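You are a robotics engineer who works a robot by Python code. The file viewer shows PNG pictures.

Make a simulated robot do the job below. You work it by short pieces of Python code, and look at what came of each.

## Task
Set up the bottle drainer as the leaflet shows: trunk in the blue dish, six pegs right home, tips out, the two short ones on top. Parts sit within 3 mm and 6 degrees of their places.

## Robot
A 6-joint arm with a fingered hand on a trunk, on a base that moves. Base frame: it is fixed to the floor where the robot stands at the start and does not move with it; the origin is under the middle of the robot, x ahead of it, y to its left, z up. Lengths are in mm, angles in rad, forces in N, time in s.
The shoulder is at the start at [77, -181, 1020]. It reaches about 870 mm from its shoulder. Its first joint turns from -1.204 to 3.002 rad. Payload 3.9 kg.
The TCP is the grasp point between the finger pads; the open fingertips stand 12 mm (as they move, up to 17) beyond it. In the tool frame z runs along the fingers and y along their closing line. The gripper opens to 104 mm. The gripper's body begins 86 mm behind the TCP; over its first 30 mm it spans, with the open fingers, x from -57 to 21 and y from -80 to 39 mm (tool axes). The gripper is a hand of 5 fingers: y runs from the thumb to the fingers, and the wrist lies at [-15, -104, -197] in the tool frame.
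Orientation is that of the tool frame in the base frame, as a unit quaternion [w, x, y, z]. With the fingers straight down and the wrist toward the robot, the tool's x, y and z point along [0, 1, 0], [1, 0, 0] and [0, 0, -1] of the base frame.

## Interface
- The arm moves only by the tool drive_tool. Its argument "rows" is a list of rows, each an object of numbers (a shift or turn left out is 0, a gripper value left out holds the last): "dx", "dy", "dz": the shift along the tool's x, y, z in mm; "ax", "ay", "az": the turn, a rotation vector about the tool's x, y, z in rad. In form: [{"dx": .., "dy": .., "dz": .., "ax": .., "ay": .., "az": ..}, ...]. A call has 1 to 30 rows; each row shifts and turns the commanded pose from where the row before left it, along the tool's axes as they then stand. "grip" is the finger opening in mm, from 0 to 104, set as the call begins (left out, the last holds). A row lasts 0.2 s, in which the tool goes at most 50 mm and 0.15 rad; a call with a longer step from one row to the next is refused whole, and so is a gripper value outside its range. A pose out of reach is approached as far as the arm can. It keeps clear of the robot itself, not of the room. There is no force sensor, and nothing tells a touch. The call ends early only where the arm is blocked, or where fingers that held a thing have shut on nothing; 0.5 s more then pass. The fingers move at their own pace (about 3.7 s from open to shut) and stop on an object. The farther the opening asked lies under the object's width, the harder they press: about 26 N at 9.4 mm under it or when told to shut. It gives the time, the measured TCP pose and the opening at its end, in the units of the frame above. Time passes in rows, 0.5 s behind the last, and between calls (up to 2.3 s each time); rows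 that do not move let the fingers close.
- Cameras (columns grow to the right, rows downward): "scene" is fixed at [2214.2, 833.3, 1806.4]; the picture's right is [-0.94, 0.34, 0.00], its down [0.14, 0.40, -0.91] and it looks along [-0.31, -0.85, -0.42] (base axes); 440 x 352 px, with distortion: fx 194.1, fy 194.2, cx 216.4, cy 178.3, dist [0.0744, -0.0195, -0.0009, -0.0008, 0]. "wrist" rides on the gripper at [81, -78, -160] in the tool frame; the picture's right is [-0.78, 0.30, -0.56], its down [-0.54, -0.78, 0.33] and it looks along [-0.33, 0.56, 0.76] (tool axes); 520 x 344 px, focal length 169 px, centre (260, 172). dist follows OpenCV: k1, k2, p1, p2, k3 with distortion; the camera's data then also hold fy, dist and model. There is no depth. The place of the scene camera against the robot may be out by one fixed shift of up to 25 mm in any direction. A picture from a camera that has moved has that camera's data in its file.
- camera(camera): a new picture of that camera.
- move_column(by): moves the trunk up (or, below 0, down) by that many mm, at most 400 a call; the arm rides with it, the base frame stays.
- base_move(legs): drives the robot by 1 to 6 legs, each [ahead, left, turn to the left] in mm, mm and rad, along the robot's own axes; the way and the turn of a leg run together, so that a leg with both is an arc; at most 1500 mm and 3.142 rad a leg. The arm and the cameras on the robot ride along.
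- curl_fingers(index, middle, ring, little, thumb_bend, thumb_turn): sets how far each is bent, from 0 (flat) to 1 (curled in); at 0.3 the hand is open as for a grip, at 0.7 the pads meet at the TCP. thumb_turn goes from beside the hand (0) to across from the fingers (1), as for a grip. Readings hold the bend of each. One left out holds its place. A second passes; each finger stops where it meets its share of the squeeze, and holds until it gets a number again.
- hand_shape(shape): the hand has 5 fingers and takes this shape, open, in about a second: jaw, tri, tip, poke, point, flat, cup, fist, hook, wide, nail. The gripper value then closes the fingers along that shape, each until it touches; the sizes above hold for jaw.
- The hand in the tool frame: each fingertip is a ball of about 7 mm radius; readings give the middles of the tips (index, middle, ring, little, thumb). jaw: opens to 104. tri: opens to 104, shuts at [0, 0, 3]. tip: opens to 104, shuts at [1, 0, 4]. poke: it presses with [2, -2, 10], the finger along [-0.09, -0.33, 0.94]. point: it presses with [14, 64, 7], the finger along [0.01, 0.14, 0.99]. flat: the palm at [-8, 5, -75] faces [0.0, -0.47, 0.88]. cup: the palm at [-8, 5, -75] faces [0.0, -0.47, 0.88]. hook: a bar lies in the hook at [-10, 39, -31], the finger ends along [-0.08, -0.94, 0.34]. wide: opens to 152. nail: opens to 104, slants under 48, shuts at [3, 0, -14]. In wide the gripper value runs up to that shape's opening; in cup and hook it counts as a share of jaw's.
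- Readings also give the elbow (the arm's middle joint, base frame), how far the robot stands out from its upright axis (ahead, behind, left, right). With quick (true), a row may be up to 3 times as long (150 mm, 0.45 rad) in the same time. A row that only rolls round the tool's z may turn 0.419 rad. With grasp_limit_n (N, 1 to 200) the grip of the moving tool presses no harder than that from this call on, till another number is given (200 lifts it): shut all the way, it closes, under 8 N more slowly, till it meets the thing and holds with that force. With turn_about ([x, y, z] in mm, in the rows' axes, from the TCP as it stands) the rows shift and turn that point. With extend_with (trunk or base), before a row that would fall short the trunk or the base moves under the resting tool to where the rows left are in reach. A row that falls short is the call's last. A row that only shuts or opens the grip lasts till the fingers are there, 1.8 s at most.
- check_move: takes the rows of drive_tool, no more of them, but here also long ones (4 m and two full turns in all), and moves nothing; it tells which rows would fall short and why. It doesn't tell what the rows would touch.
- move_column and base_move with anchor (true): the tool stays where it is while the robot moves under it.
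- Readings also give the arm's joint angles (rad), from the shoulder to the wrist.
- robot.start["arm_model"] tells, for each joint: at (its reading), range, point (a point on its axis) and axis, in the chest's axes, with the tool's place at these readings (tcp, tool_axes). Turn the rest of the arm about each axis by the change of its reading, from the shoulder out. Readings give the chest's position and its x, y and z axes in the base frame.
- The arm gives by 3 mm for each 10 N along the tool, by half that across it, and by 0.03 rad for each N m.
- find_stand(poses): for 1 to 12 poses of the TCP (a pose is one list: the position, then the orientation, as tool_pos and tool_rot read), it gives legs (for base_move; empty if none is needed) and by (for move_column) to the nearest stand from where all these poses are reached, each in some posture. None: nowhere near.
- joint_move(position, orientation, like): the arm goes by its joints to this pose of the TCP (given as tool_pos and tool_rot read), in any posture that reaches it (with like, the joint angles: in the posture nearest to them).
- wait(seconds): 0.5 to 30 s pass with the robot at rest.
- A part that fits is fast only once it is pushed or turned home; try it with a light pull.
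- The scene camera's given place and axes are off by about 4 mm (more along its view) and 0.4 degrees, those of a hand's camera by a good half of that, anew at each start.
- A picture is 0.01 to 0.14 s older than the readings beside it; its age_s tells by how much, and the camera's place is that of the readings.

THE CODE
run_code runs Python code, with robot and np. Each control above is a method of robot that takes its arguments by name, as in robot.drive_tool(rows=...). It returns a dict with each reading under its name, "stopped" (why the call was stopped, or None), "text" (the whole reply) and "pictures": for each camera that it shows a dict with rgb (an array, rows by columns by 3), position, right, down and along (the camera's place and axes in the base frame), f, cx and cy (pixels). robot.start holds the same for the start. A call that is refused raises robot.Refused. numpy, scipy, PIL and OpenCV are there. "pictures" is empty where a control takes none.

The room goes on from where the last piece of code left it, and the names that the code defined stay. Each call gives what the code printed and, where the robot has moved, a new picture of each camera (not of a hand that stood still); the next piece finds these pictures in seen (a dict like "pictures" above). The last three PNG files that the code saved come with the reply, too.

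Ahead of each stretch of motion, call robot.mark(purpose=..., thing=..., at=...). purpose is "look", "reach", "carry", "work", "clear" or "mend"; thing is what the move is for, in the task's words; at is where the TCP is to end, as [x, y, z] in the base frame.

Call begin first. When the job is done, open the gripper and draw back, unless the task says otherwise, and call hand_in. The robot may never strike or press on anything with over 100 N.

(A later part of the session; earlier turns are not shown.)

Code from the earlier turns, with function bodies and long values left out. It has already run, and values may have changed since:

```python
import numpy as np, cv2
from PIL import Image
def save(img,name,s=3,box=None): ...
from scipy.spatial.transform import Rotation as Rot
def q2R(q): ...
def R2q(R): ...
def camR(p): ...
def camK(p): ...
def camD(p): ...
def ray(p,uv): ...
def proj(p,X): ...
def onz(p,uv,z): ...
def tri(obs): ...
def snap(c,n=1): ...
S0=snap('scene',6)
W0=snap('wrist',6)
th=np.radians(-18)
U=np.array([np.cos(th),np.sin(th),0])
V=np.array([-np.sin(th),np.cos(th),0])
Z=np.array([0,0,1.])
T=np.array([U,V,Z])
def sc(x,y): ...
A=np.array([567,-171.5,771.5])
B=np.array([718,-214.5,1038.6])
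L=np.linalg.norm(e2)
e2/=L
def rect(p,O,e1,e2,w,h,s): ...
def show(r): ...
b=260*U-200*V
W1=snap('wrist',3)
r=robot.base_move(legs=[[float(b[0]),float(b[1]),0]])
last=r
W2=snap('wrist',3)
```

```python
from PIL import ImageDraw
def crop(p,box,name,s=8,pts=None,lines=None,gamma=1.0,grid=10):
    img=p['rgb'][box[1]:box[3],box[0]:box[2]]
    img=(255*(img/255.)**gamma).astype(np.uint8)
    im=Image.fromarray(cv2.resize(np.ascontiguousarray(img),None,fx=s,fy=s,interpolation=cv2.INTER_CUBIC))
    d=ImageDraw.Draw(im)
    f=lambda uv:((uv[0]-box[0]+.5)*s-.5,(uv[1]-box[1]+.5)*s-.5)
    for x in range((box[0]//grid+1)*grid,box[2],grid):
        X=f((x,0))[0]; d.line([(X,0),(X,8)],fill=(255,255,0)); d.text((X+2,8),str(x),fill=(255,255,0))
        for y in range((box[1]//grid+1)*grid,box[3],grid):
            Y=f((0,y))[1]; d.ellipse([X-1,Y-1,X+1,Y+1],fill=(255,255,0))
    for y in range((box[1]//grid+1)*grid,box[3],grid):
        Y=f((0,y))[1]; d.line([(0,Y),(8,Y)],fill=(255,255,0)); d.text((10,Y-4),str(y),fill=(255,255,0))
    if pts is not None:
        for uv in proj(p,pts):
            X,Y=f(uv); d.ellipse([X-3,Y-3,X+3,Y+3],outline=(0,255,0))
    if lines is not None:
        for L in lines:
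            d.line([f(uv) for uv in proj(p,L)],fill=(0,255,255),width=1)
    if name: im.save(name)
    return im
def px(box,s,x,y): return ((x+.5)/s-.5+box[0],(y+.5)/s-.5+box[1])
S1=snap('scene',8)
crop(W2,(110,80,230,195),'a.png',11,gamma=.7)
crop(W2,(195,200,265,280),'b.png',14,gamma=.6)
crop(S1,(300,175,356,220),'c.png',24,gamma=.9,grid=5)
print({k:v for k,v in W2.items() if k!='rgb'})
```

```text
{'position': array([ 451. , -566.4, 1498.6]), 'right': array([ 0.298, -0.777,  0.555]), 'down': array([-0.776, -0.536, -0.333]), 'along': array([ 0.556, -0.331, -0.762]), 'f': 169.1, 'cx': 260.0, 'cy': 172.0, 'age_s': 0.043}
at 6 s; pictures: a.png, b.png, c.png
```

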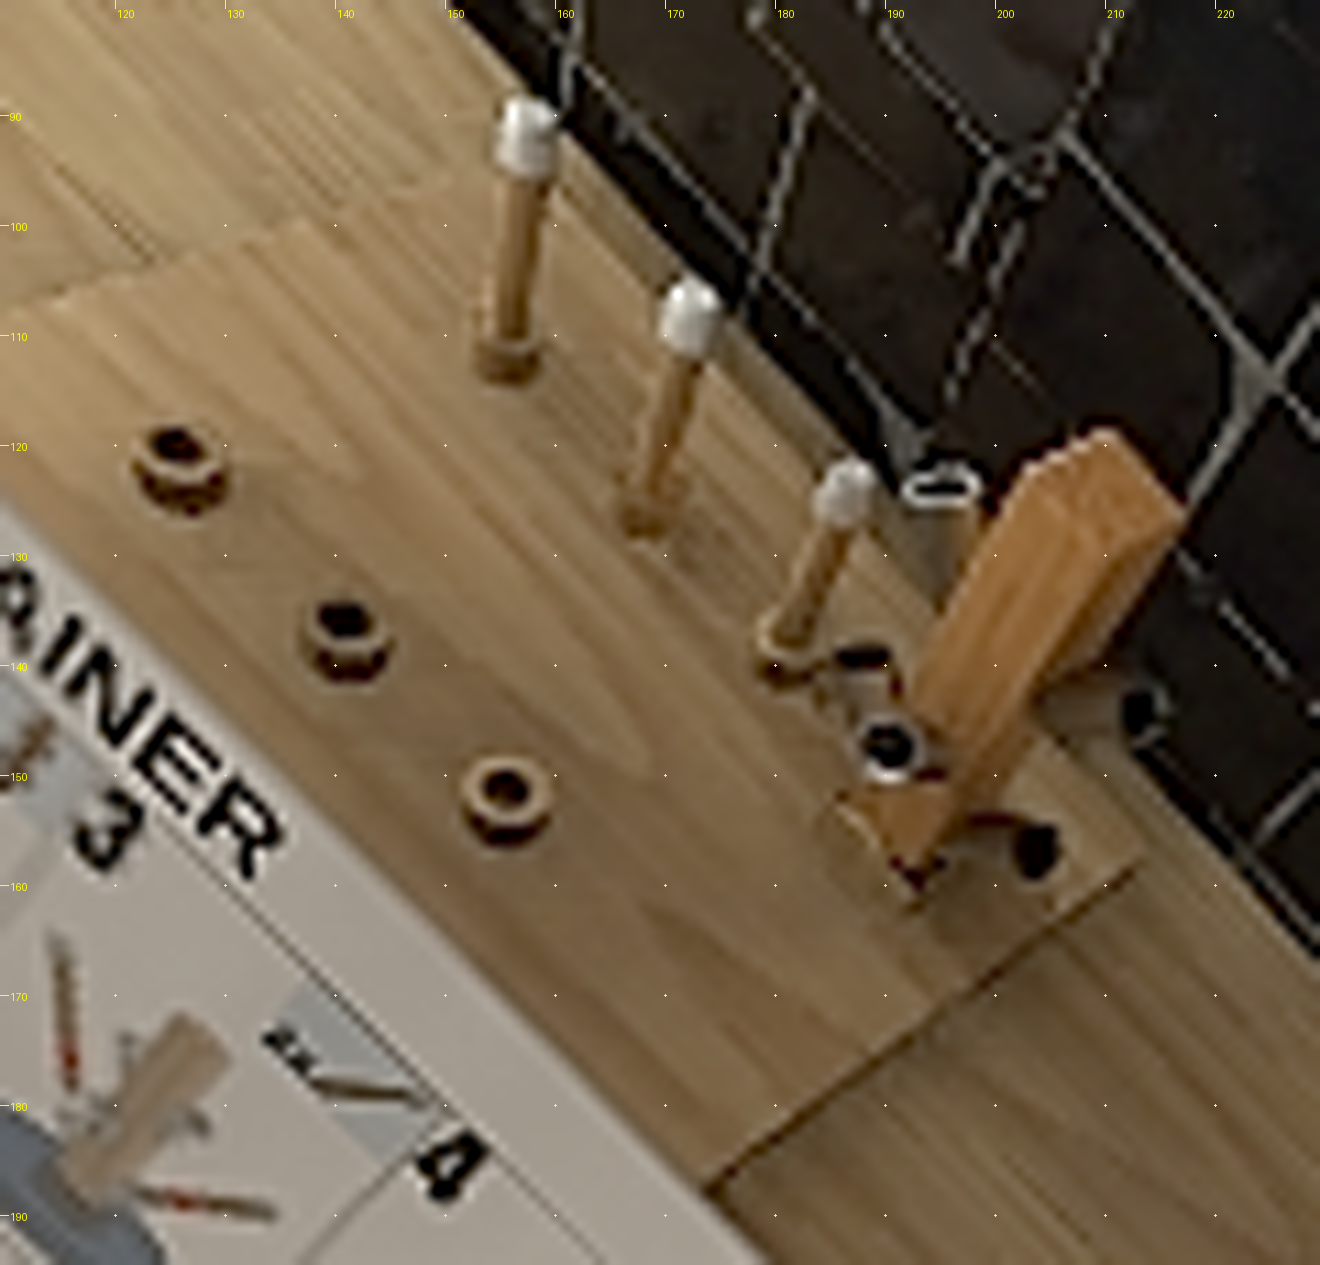

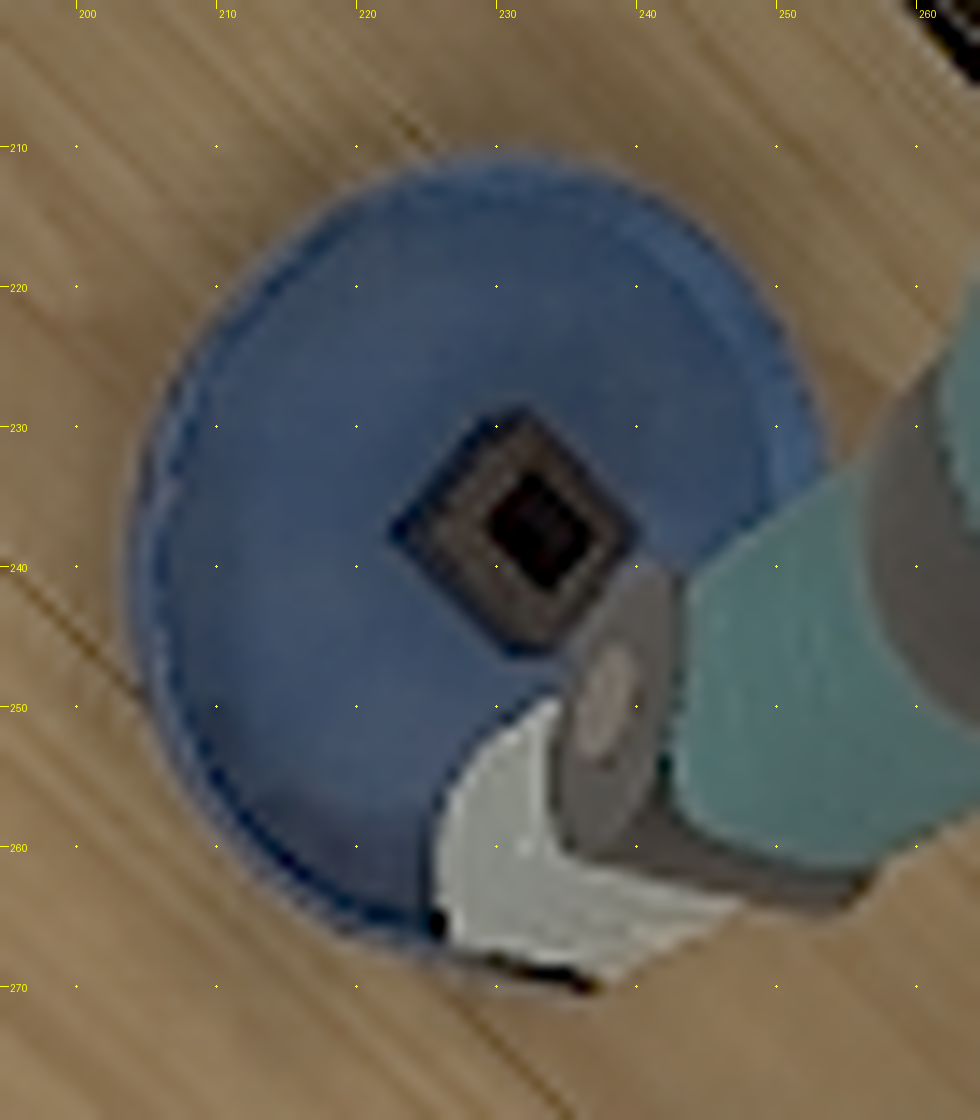

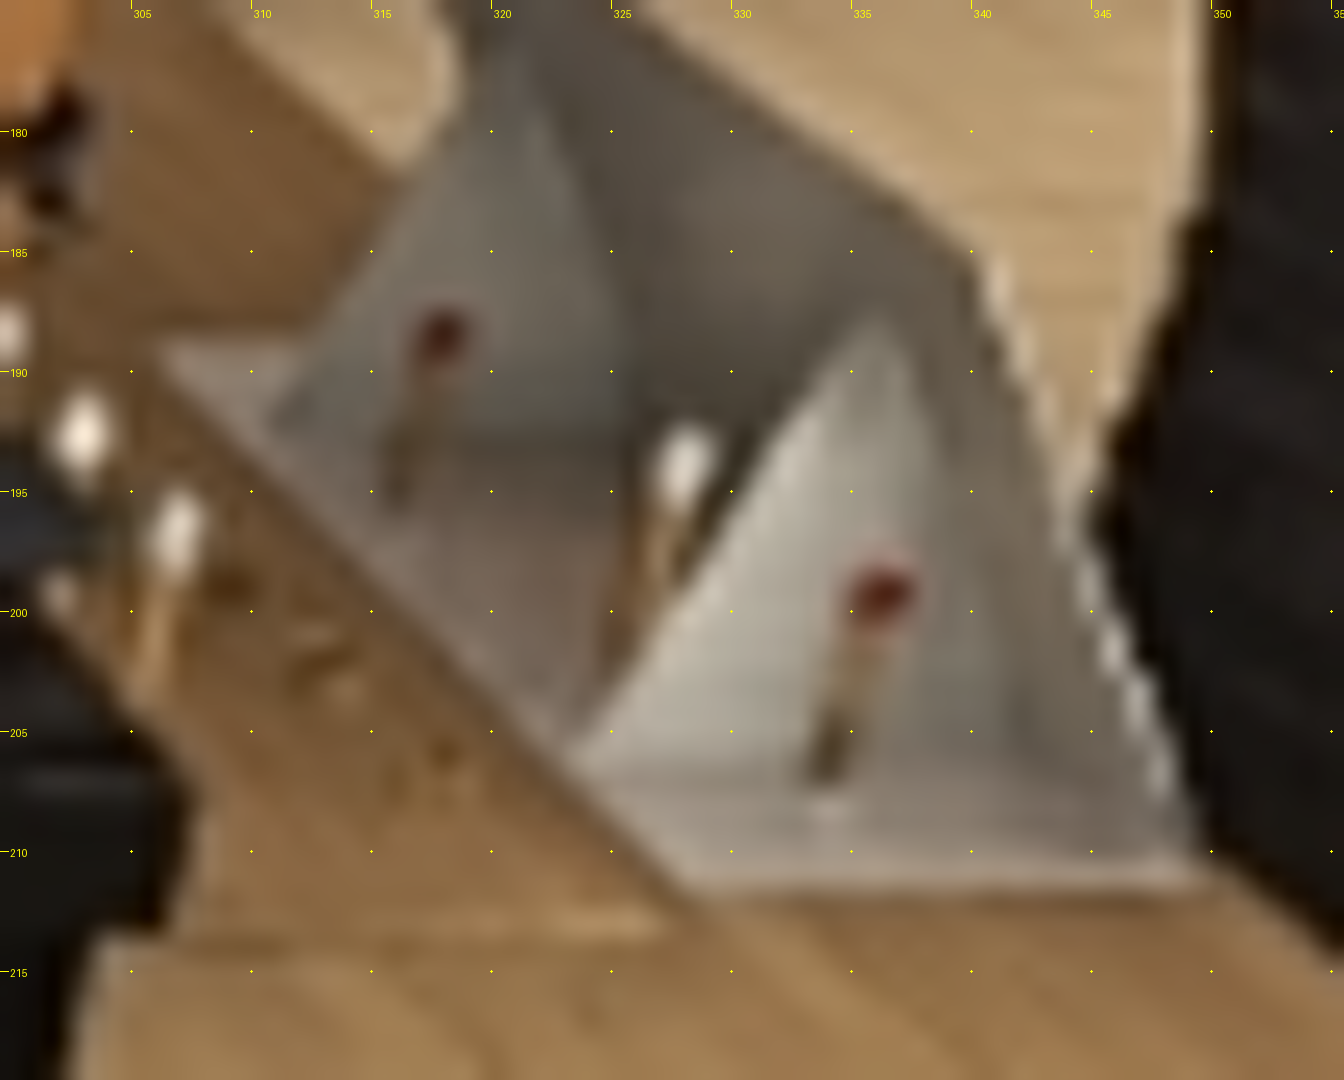

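```python
def pr(n,res):
    X,e=res; print(n,(T@X).round(1),e); return X
c3=lambda x,y:((x+.5)/3-.5,(y+.5)/3-.5)
bx=(110,80); w2=lambda x,y:px(bx,11,x,y)
w0=lambda x,y:px((155,25),7,x,y)
pr('peg1',tri([(W0,w0(791,318)),(W1,c3(715,334)),(W2,w2(527,135))]))
pr('peg2',tri([(W0,w0(880,435)),(W1,c3(745,371)),(W2,w2(691,315))]))
pr('peg3',tri([(W0,w0(965,550)),(W1,c3(774,406)),(W2,w2(846,492))]))
pr('trunk top FR',tri([(W0,w0(1292,550)),(W2,w2(1187,515))]))
pr('trunk top FL',tri([(W0,w0(1250,494)),(W2,w2(1108,425))]))
pr('leaf TL',tri([(W0,w0(572,58)),(W1,c3(614,311)),(W2,c3(157,200))]))
pr('leaf BL',tri([(W0,w0(57,702)),(W1,c3(471,475)),(W2,c3(52,457))]))
pr('leaf BR',tri([(W1,c3(692,698)),(W2,c3(398,763))]))
pr('tbl',tri([(W0,c3(345,247)),(W1,c3(368,388))]))
for n,xy,z in [('leaf TR',c3(570,616),1036),('sock',px((195,200),14,537,530),810),('h1',w2(176,443),800),('h2',w2(342,617),800),('h3',w2(506,788),800),('board',w2(1140,865),785),('wall',c3(715,525),772),('wall',c3(803,628),772),('wall',c3(433,215),772),('fridge',c3(878,768),772),('tblR',c3(760,1028),772),('dishL',px((195,200),14,125,560),795),('dishT',px((195,200),14,510,152),795),('dishR',px((195,200),14,828,465),795),('dishB',px((195,200),14,420,955),795)]:
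    X=onz(W2,xy,z); print(n,(T@X).round())
s1=lambda x,y:px((300,175),24,x,y)
for n,xy,z in [('red1 foot',s1(826,785),778),('red2 foot',s1(395,503),778),('white4 tip',s1(685,462),895),('gusset1',s1(560,765),778),('gusset2',s1(262,432),778),('base',s1(690,895),775),('base',s1(1215,885),775),('base',s1(155,342),775),('h1',s1(440,752),800),('h2',s1(320,655),800)]:
    X=onz(S1,xy,z); print(n,(T@X).round())

AM=robot.start['arm_model']
JI=[0,1,3,4,5,6]
AX=np.array(AM['axis'],float);PT=np.array(AM['point'],float);AT=np.array(AM['at']);RG=np.array(AM['range'])
for i in JI: AX[i]/=np.linalg.norm(AX[i])
R0=Rot.from_matrix(np.array(AM['tool_axes']).T).as_matrix(); P0=np.array(AM['tcp'],float)
def rotm(a,t):
    K=np.array([[0,-a[2],a[1]],[a[2],0,-a[0]],[-a[1],a[0],0]]); return np.eye(3)+np.sin(t)*K+(1-np.cos(t))*K@K
def fk(q,ch):
    R=ch[1].copy();t=ch[0].copy();pts=[];axs=[]
    for i in JI:
        pts.append(R@PT[i]+t);axs.append(R@AX[i])
        Ri=rotm(AX[i],q[i]-AT[i]); t=t+R@(PT[i]-Ri@PT[i]); R=R@Ri
    return R@P0+t,R@R0,np.array(pts),np.array(axs)
def chest(r): return (np.array(r['chest position'],float),np.array(r['chest axes'],float).T)
def ik(p,R,q0,ch,it=60):
    q=np.array(q0,float)
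    for k in range(it):
        pp,RR,pts,axs=fk(q,ch)
        e=np.r_[(p-pp)/300,Rot.from_matrix(R@RR.T).as_rotvec()]
        if np.linalg.norm(e)<1e-4: break
        J=np.r_[np.cross(axs,pp-pts).T/300,axs.T]
        dq=J.T@np.linalg.solve(J@J.T+1e-3*np.eye(6),e); dq*=min(1,.4/np.abs(dq).max())
        q[JI]+=dq; q=np.clip(q,RG[:,0],RG[:,1])
    return q,np.linalg.norm(e)
p,R,pts,_=fk(last['joint angles'],chest(last)); print(p,R2q(R),pts,pts@T.T)
```

```text
peg1 [961.3 -27.9 925.1] [[-0.0, 1.0], [0.2, -0.2], [-0.5, -0.7]]
peg2 [ 962.4 -101.2  923.7] [[-0.2, 0.9], [0.4, -0.2], [-0.5, -0.6]]
peg3 [ 963.  -174.6  922. ] [[-0.4, 0.6], [0.5, 0.1], [-0.4, -0.7]]
trunk top FR [ 963.3 -277.  1053. ] [[-0.0, 0.2], [-0.0, -0.2]]
trunk top FL [ 963.  -243.7 1052.7] [[-0.0, 0.0], [-0.0, -0.1]]
leaf TL [ 730.2   12.2 1045.5] [[0.2, 0.8], [-0.0, -0.2], [-0.5, -0.3]]
leaf BL [579.5  11.3 786.5] [[0.2, 0.0], [-0.2, 0.2], [-0.0, -0.3]]
leaf BR [ 582.3 -409.   796.8] [[-0.0, -0.1], [-0.0, 0.1]]
tbl [567.1 171.2 775.5] [[0.1, 0.0], [-0.1, -0.0]]
leaf TR [ 736. -408. 1036.]
sock [ 833. -631.  810.]
h1 [853. -17. 800.]
h2 [852. -93. 800.]
h3 [ 853. -170.  800.]
board [1032. -321.  785.]
wall [1084. -460.  772.]
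wall [1078. -699.  772.]
wall [1076.  175.  772.]
fridge [1001. -963.  772.]
tblR [ 626. -964.  772.]
dishL [ 752. -546.  795.]
dishT [ 914. -552.  795.]
dishR [ 921. -702.  795.]
dishB [ 734. -684.  795.]
red1 foot [701. -54. 778.]
red2 foot [ 757. -273.  778.]
white4 tip [ 756. -103.  895.]
gusset1 [794. -70. 778.]
gusset2 [ 783. -337.  778.]
base [790.  14. 775.]
base [595.  10. 775.]
base [ 789. -427.  775.]
h1 [857. -47. 800.]
h2 [ 869. -117.  800.]
[ 527.506 -643.556 1340.439] [np.float64(0.00020997891176952093), np.float64(0.7068587325561827), np.float64(0.707354710945234), np.float64(3.196103493158364e-05)] [[ 198.067 -385.247 1277.709]
 [ 198.104 -454.949 1277.719]
 [ 127.278 -729.154 1451.47 ]
 [ 218.872 -703.395 1486.924]
 [ 423.026 -658.592 1537.575]
 [ 456.155 -658.512 1493.679]] [[ 307.421 -305.186 1277.709]
 [ 328.995 -371.465 1277.719]
 [ 346.369 -654.135 1451.47 ]
 [ 425.521 -601.333 1486.924]
 [ 605.838 -495.636 1537.575]
 [ 637.321 -485.323 1493.679]]
at 6 s; pictures: none, as the robot has not moved
```

```python
from scipy.spatial.transform import Slerp
def Wd(*a): return T.T@np.array(a if len(a)==3 else a[0],float)
def Rdown(yaw):
    y=np.radians(yaw); return T.T@np.array([[-np.sin(y),np.cos(y),0],[np.cos(y),np.sin(y),0],[0,0,-1.]]).T
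def cur(): return np.array(last['tool_pos'],float),q2R(last['tool_rot'])
def lerp(a,b,t):
    return a[0]+(b[0]-a[0])*t, a[1]@Rot.from_rotvec(Rot.from_matrix(a[1].T@b[1]).as_rotvec()*t).as_matrix()
def pdist(a,b,k=330): return max(np.linalg.norm(a[0]-b[0]),k*np.linalg.norm(Rot.from_matrix(a[1].T@b[1]).as_rotvec()))
def plan(wps,v=42,blend=50,acc=14,start=None):
    w=[start or cur()]+list(wps); D=[w[0]]
    for i in range(1,len(w)):
        if i<len(w)-1:
            l1=pdist(w[i-1],w[i]);l2=pdist(w[i],w[i+1]);b=blend[i-1] if hasattr(blend,'__len__') else blend
            A=lerp(w[i],w[i-1],min(.5,b/max(l1,1e-6)));B=lerp(w[i],w[i+1],min(.5,b/max(l2,1e-6)))
            s=D[-1];D+=[lerp(s,A,t) for t in np.linspace(0,1,5)[1:]]
            D+=[lerp(lerp(A,w[i],t),lerp(w[i],B,t),t) for t in np.linspace(0,1,13)[1:]]
        else:
            s=D[-1];D+=[lerp(s,w[i],t) for t in np.linspace(0,1,5)[1:]]
    S=np.r_[0,np.cumsum([pdist(D[i],D[i+1])+1e-9 for i in range(len(D)-1)])]
    n=1
    while True:
        st=np.array([min(v,acc*(i+.7),acc*(n-i-.3)) for i in range(n)])
        if st.sum()>=S[-1]: break
        n+=1
    ss=np.cumsum(st)*S[-1]/st.sum(); out=[]
    for s in ss:
        i=min(np.searchsorted(S,s),len(S)-1);i=max(i,1);out.append(lerp(D[i-1],D[i],(s-S[i-1])/(S[i]-S[i-1])))
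    return out
def torows(ps,start=None):
    a=start or cur();rows=[]
    for b in ps:
        d=a[1].T@(b[0]-a[0]);w=Rot.from_matrix(a[1].T@b[1]).as_rotvec()
        rows.append(dict(zip(('dx','dy','dz','ax','ay','az'),map(float,np.r_[d,w]))));a=b
    return rows
def st():
    p,R=cur(); print('t',last['time'],'stop',last['stopped'],'uvz',(T@p).round(1),'gap',last['finger_gap'],'q',last['joint angles'],'chest',last['chest position'])
def drive(rows,**k):
    global last
    for i in range(0,len(rows),30):
        last=robot.drive_tool(rows=rows[i:i+30],**k)
        if last['stopped']: print('STOPPED',last['text']);break
    st(); return last
def go(wps,v=42,blend=50,acc=14,**k): return drive(torows(plan(wps,v,blend,acc)),**k)
VIEWS={}
def look(name,n=4):
    p=snap('wrist',n);p['tp'],p['tR']=cur();p['rd']={k:v for k,v in last.items() if k!='pictures'};VIEWS[name]=p;return p
W2['tp'],W2['tR']=cur(); VIEWS['W2']=W2
W0['tp'],W0['tR']=np.array(robot.start['tool_pos']),q2R(robot.start['tool_rot']);VIEWS['W0']=W0
W1['tp'],W1['tR']=np.array([342.5,-374.9,1337.6]),q2R([-0.002,0.707,0.708,0.001]);VIEWS['W1']=W1
tgt=(Wd(880,-320,1150),Rdown(0))
print(robot.check_move(rows=torows(plan([tgt])))['text'])
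robot.mark(purpose='reach',thing='trunk',at=Wd(947,-258,1030).tolist())
last=robot.hand_shape(shape='tri'); print(last['text'])
go([tgt],grip=80); print(last['text'])
W3=look('W3'); save(W3['rgb'],'a.png',3)
```

```text
would fall short: row 7, 8, 9 (row 7: joint 2 at its end (1 is at the shoulder); short by 11.0 mm and 0.017 rad; another posture of the arm reaches the last pose; with extend_with the robot looks for a place from which the rows are in reach)
fingertips at the last pose, as now bent (base frame): [[797.0, -586.0, 1148.0], [793.0, -602.0, 1147.0], [788.0, -619.0, 1151.0], [781.0, -632.0, 1170.0], [684.0, -556.0, 1149.0]]
time: 7.2
tool_pos: [530.1, -647.1, 1339.1]
tool_rot: [0.0, 0.707, 0.708, 0.001]
finger_gap: 102.3
shape: tri
bend: [0.31, 0.3, 0.94, 0.92, 0.3, 0.97]
fingertips: [[8.4, 58.3, 3.0], [-8.8, 59.2, 3.8], [-25.0, -7.6, -53.5], [-36.5, -8.0, -56.2], [-0.3, -58.8, 2.3]]
joint angles: [0.564, 2.166, 0.0, 2.18, 2.021, -1.159, 0.543]
elbow: [131.9, -726.6, 1450.2]
trunk travel left (down, up): [-382.0, 76.0]
robot x, y, heading: [186.9, -274.7, 0.003]
stands out: [419.0, 316.0, 291.0, 541.0]
chest position: [158.8, -276.2, 1278.3]
chest axes: [[0.9999, 0.0014, -0.0158], [-0.0013, 1.0, 0.0035], [0.0158, -0.0035, 0.9999]]
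t 9.6 stop None uvz [ 835.7 -354.5 1197.4] gap 79.3 q [-0.241, 2.574, 0.0, 2.129, 1.51, -0.466, 1.335] chest [162.0, -275.7, 1278.5]
time: 9.6
tool_pos: [685.2, -595.4, 1197.4]
tool_rot: [0.0, 0.782, 0.623, 0.001]
finger_gap: 79.3
shape: tri
bend: [0.39, 0.39, 0.95, 0.96, 0.4, 0.99]
fingertips: [[9.6, 47.2, 4.0], [-9.0, 47.7, 3.7], [-25.1, -6.6, -55.0], [-36.5, -8.3, -61.3], [-0.2, -48.3, 3.0]]
joint angles: [-0.241, 2.574, 0.0, 2.129, 1.51, -0.466, 1.335]
elbow: [297.7, -629.6, 1541.5]
out of reach, approached as far as the arm can: row 7 (row 7: joint 2 at its end (1 is at the shoulder); short by 9.0 mm and 0.017 rad)
joints allow a turn about the tool's z of: [0.0, -0.175]
trunk travel left (down, up): [-382.0, 76.0]
robot x, y, heading: [186.9, -274.7, 0.003]
stands out: [570.0, 316.0, 291.0, 437.0]
chest position: [162.0, -275.7, 1278.5]
chest axes: [[0.9998, 0.0015, -0.0173], [-0.0014, 1.0, 0.0029], [0.0174, -0.0029, 0.9998]]
at 10 s; pictures: scene, wrist, a.png
```

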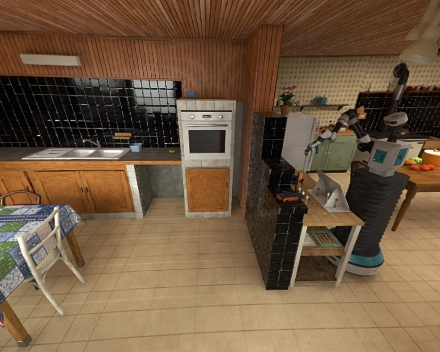

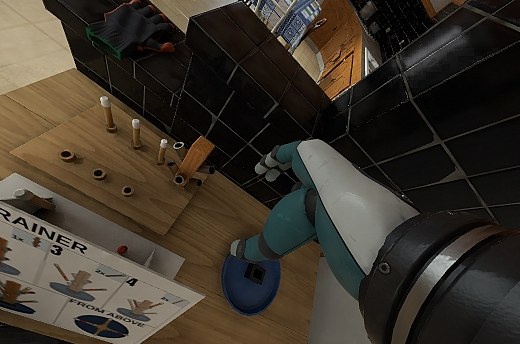

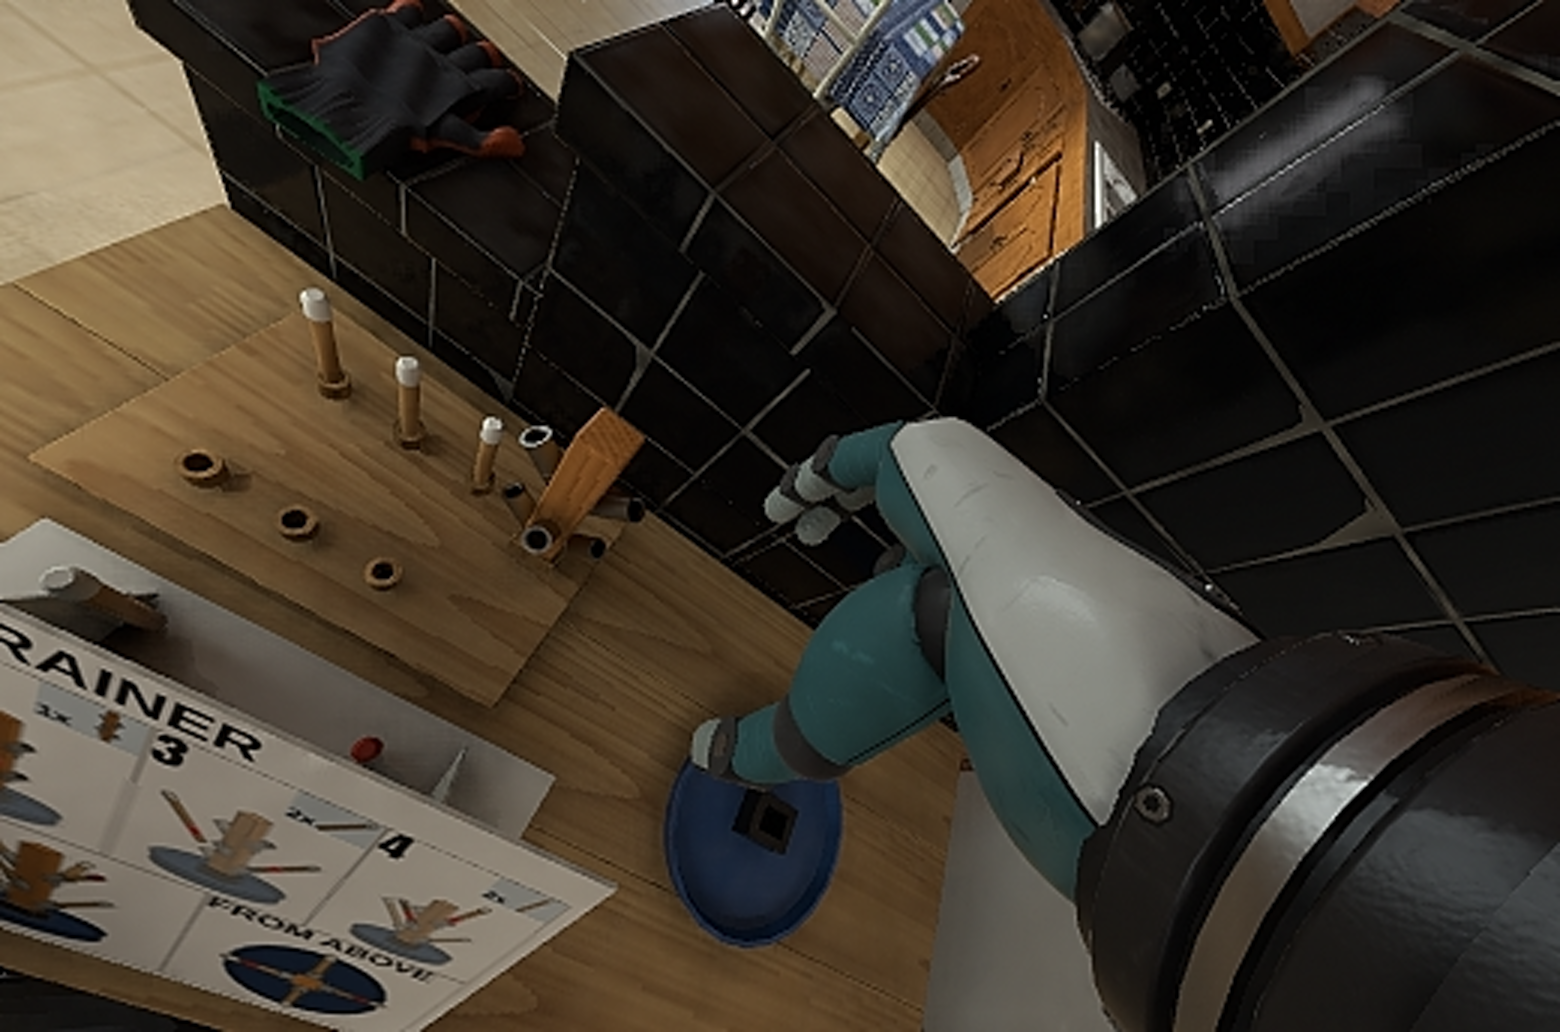

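```python
crop(W3,(90,85,225,205),'a.png',10,gamma=.7)
crop(W3,(0,165,215,310),'b.png',7,gamma=.6)
crop(W3,(215,245,290,322),'c.png',14,gamma=.55)
```

```text
at 10 s; pictures: a.png, b.png, c.png
```

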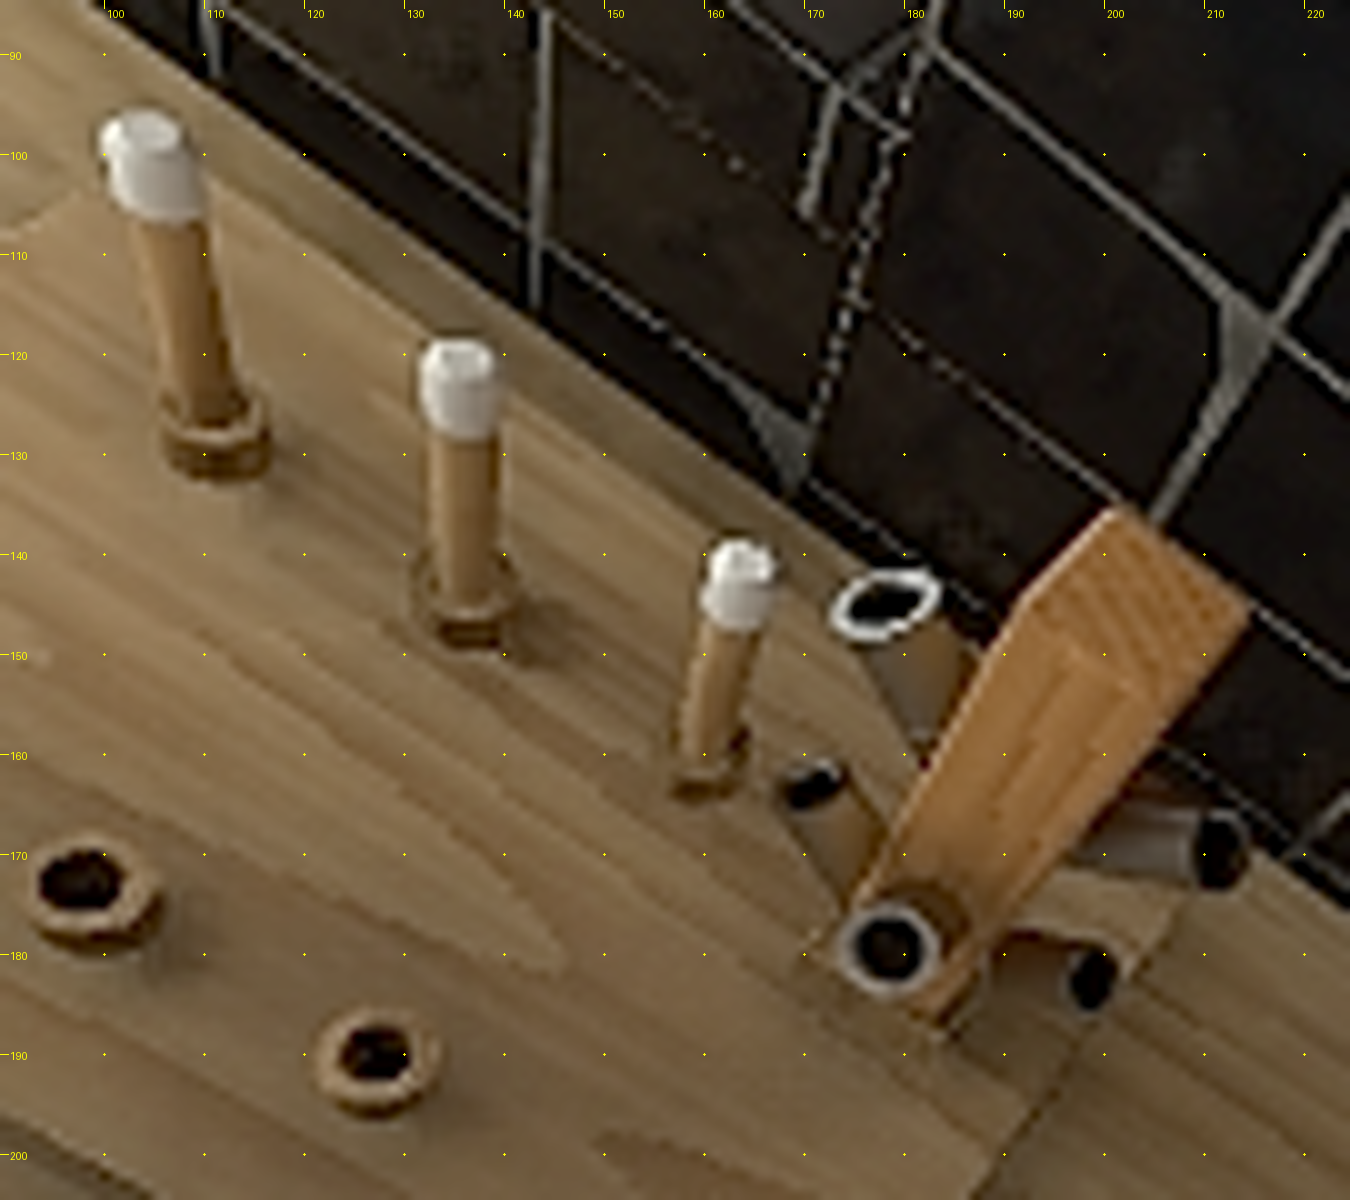

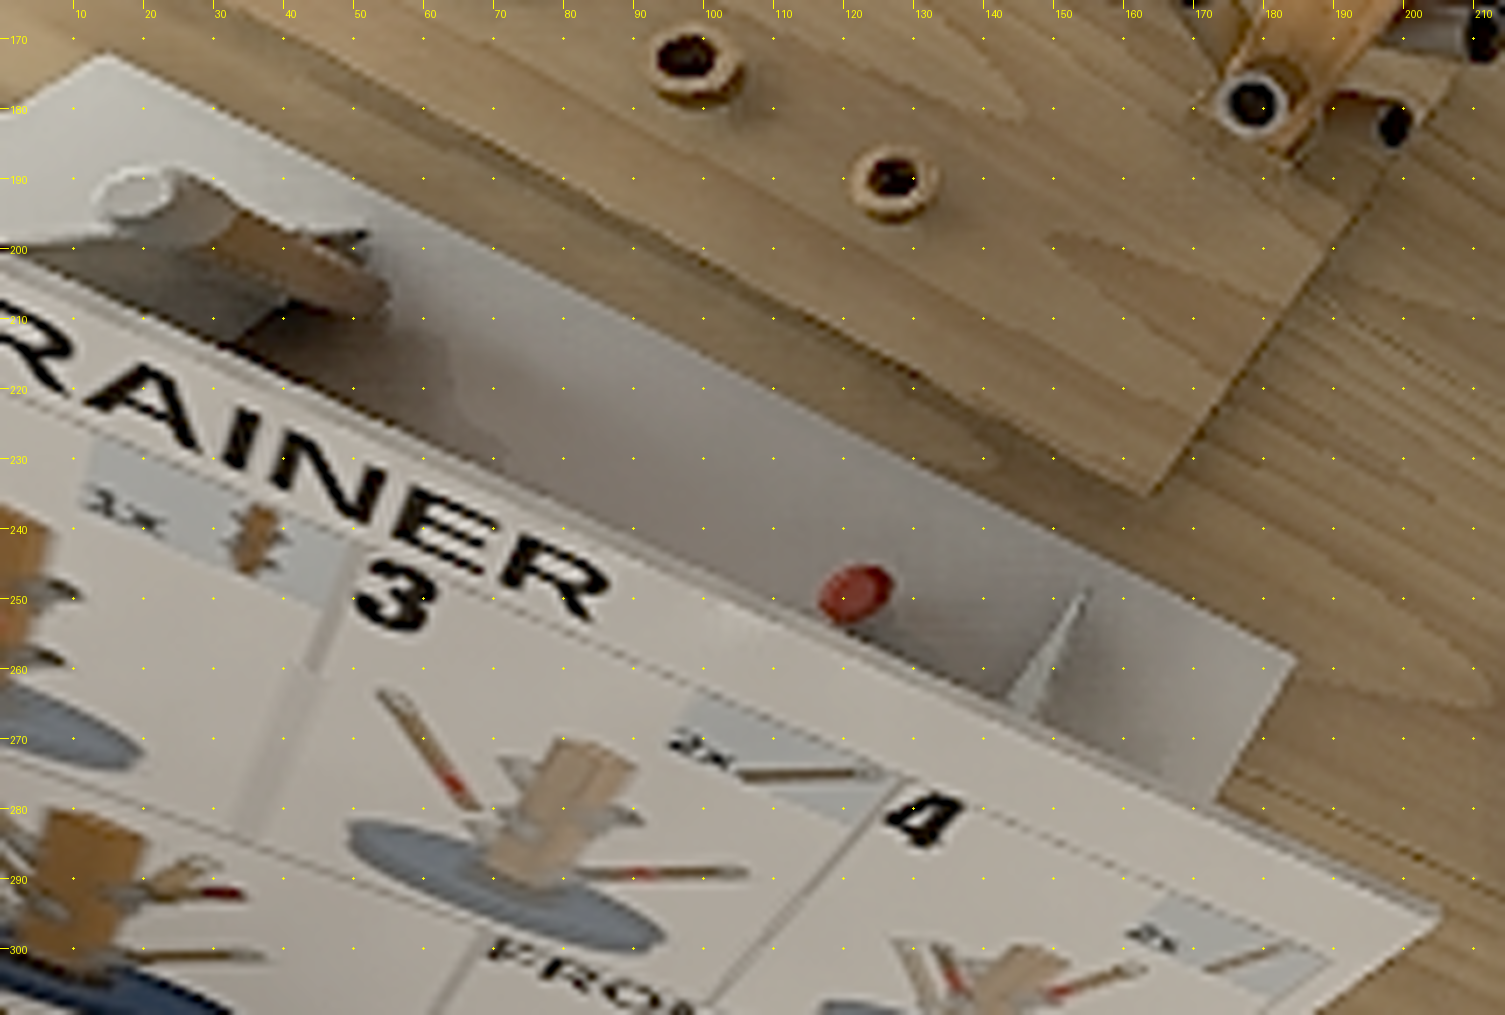

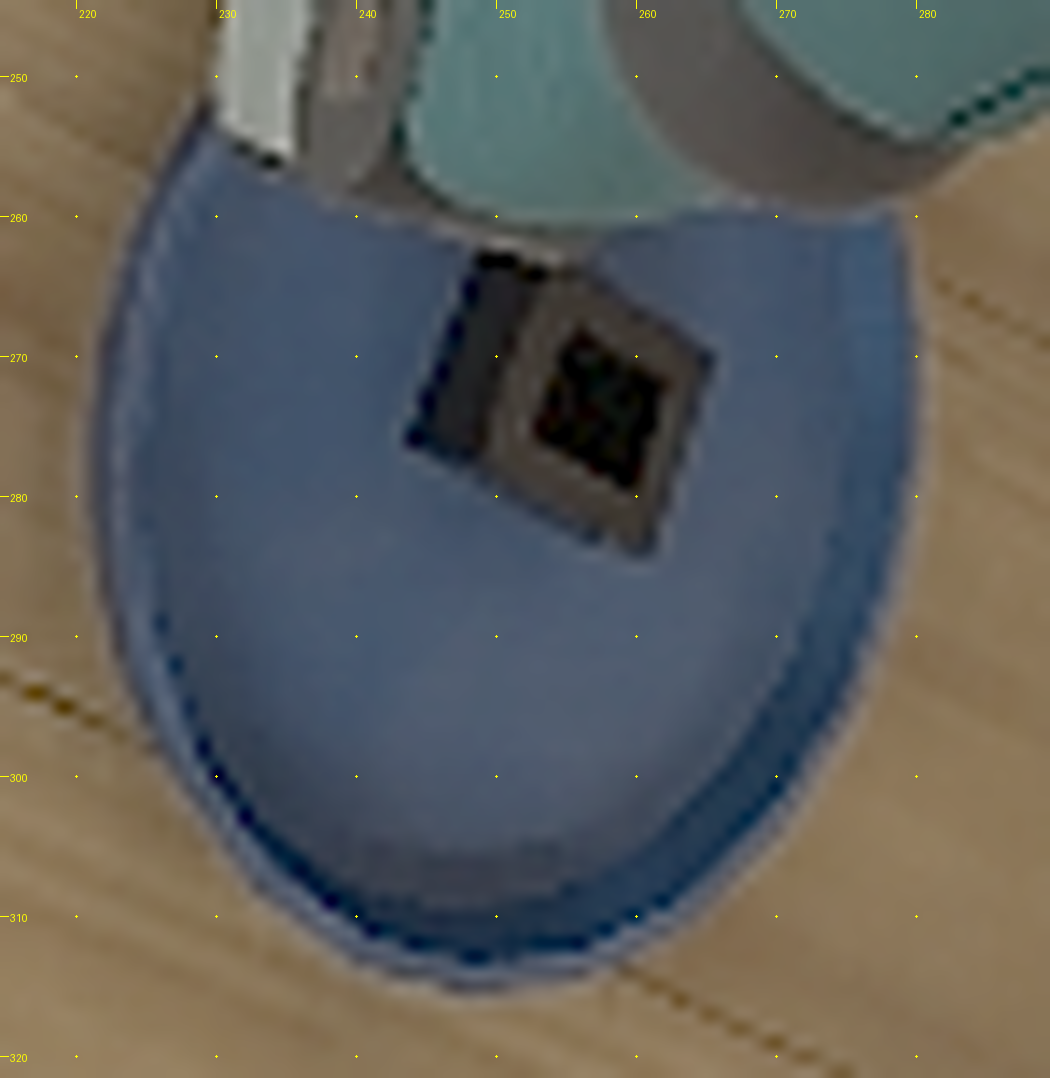

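```python
a3=lambda x,y:px((90,85),10,x,y); b3=lambda x,y:px((0,165),7,x,y); d3=lambda x,y:px((215,245),14,x,y); d2=lambda x,y:px((195,200),14,x,y)
OBS={
'peg1':[('W0',w0(791,318)),('W1',c3(715,334)),('W2',w2(527,135)),('W3',a3(152,166))][1:],
'peg2':[('W1',c3(745,371)),('W2',w2(691,315)),('W3',a3(460,388))],
'peg3':[('W1',c3(774,406)),('W2',w2(846,492)),('W3',a3(738,584))],
'tBR':[('W0',w0(1292,550)),('W2',w2(1187,515)),('W3',a3(1253,610))],
'tBL':[('W0',w0(1250,494)),('W2',w2(1108,425)),('W3',a3(1115,502))],
'leafTR':[('W2',c3(570,616)),('W3',b3(1443,912))],
'leafTL':[('W0',w0(572,58)),('W1',c3(614,311)),('W2',c3(157,200))],
'h1':[('W2',w2(176,443)),('W3',c3(199,463))],
'h2':[('W2',w2(342,617)),('W3',a3(81,882))],
'h3':[('W2',w2(506,788)),('W3',a3(375,1052))],
'topL':[('W2',w2(941,485)),('W3',a3(885,604))],
'topR':[('W2',w2(1141,712)),('W3',a3(1216,851))],
'lowL':[('W2',w2(862,657)),('W3',a3(813,788))],
'lowR':[('W2',w2(1036,852)),('W3',a3(1093,980))],
'midF':[('W2',w2(887,746)),('W3',a3(888,948))],
'sock':[('W2',d2(538,530)),('W3',d3(603,409))],
'sBL':[('W2',d2(530,468)),('W3',d3(577,325))],
'sBR':[('W2',d2(594,536)),('W3',d3(672,380))],
'sFR':[('W2',d2(548,594)),('W3',d3(635,495))],
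'sFL':[('W2',d2(485,522)),('W3',d3(530,432))],
'oBR':[('W2',d2(642,535)),('W3',d3(716,355))],
'oFLb':[('W2',d2(388,533)),('W3',d3(403,442))],
'boardBR':[('W2',w2(1140,865)),('W3',a3(1235,830))],
'ledge':[('W2',c3(654,154)),('W3',c3(572,50)),('W1',c3(858,270))],
}
PX={}
for n,o in OBS.items(): PX[n]=pr(n,tri([(VIEWS[k],uv) for k,uv in o]))
pr('red2',tri([(W3,b3(856,594)),(S1,s1(441,335))]))
pr('white4',tri([(W3,b3(160,208)),(S1,s1(685,462))]))
pr('peg1',tri([(W3,a3(152,166)),(S1,s1(177,530))]))
for n,xy,z in [('base c',b3(1297,658),786),('base c',b3(107,52),786),('gusset2',b3(1087,590),786),('gusset1',b3(368,233),786),('w4 foot',b3(355,295),786),('board',b3(1152,497),790),('board',c3(30,457),790)]:
    X=onz(W3,xy,z); print(n,(T@X).round())
```

```text
peg1 [965.8 -26.5 918.8] [[-0.0, 0.1], [0.2, -0.1], [-0.3, 0.1]]
peg2 [ 966.9 -100.   916.6] [[-0.0, 0.0], [-0.0, -0.0], [0.0, 0.0]]
peg3 [ 969.  -173.1  913.2] [[-0.0, 0.2], [0.0, -0.3], [0.0, 0.1]]
tBR [ 963.9 -277.  1052.8] [[-0.0, 0.1], [0.1, -0.2], [-0.1, 0.2]]
tBL [ 964.  -243.3 1052.4] [[-0.1, -0.1], [0.1, -0.2], [0.1, 0.4]]
leafTR [ 734.9 -408.4 1041.3] [[0.2, -0.0], [-0.3, 0.2]]
leafTL [ 730.2   12.2 1045.5] [[0.2, 0.8], [-0.0, -0.2], [-0.5, -0.3]]
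h1 [849.4 -23.  809.6] [[0.2, 0.1], [-0.5, -0.1]]
h2 [849.3 -97.4 809.4] [[0.1, 0.0], [-0.2, -0.0]]
h3 [ 850.8 -172.1  805. ] [[0.0, -0.0], [-0.0, 0.0]]
topL [ 948.5 -214.3  988.9] [[0.1, -0.0], [-0.2, 0.1]]
topR [ 950.  -304.6  985. ] [[-0.1, 0.0], [0.1, -0.0]]
lowL [ 950.5 -214.3  875.5] [[0.1, -0.0], [-0.2, 0.0]]
lowR [ 951.8 -304.8  871.7] [[0.2, -0.0], [-0.2, 0.1]]
midF [ 905.  -259.   930.3] [[0.1, -0.0], [-0.2, 0.1]]
sock [ 827.8 -624.9  828.8] [[0.2, -0.1], [-0.2, 0.1]]
sBL [ 840.5 -613.1  824.5] [[0.3, -0.1], [-0.3, 0.2]]
sBR [ 839.8 -640.9  826.8] [[0.4, -0.1], [-0.4, 0.3]]
sFR [ 815.3 -636.9  834.4] [[0.1, -0.0], [-0.1, 0.1]]
sFL [ 817.8 -610.4  827.6] [[-0.2, 0.0], [0.2, -0.1]]
oBR [ 850.7 -653.5  823.4] [[0.2, -0.1], [-0.2, 0.1]]
oFLb [ 807.2 -600.4  792.5] [[-0.1, 0.0], [0.1, -0.0]]
boardBR [1082.2 -317.7  729.9] [[2.6, -1.3], [-2.9, 2.4]]
ledge [1097.9  -98.9 1127.9] [[-1.0, 3.2], [-1.9, 7.9], [3.0, -4.9]]
red2 [ 744.9 -267.3  860.7] [[6.5, -3.2], [1.3, 0.2]]
white4 [753.6 -88.8 902.6] [[9.5, -2.1], [1.3, 0.0]]
peg1 [978.9 -25.4 909.3] [[4.8, -0.3], [1.1, 0.3]]
base c [ 776. -405.  786.]
base c [772.  12. 786.]
gusset2 [ 764. -322.  786.]
gusset1 [762. -73. 786.]
w4 foot [746. -84. 786.]
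board [ 801. -320.  790.]
board [800.  48. 790.]
at 10 s; pictures: none, as the robot has not moved
```

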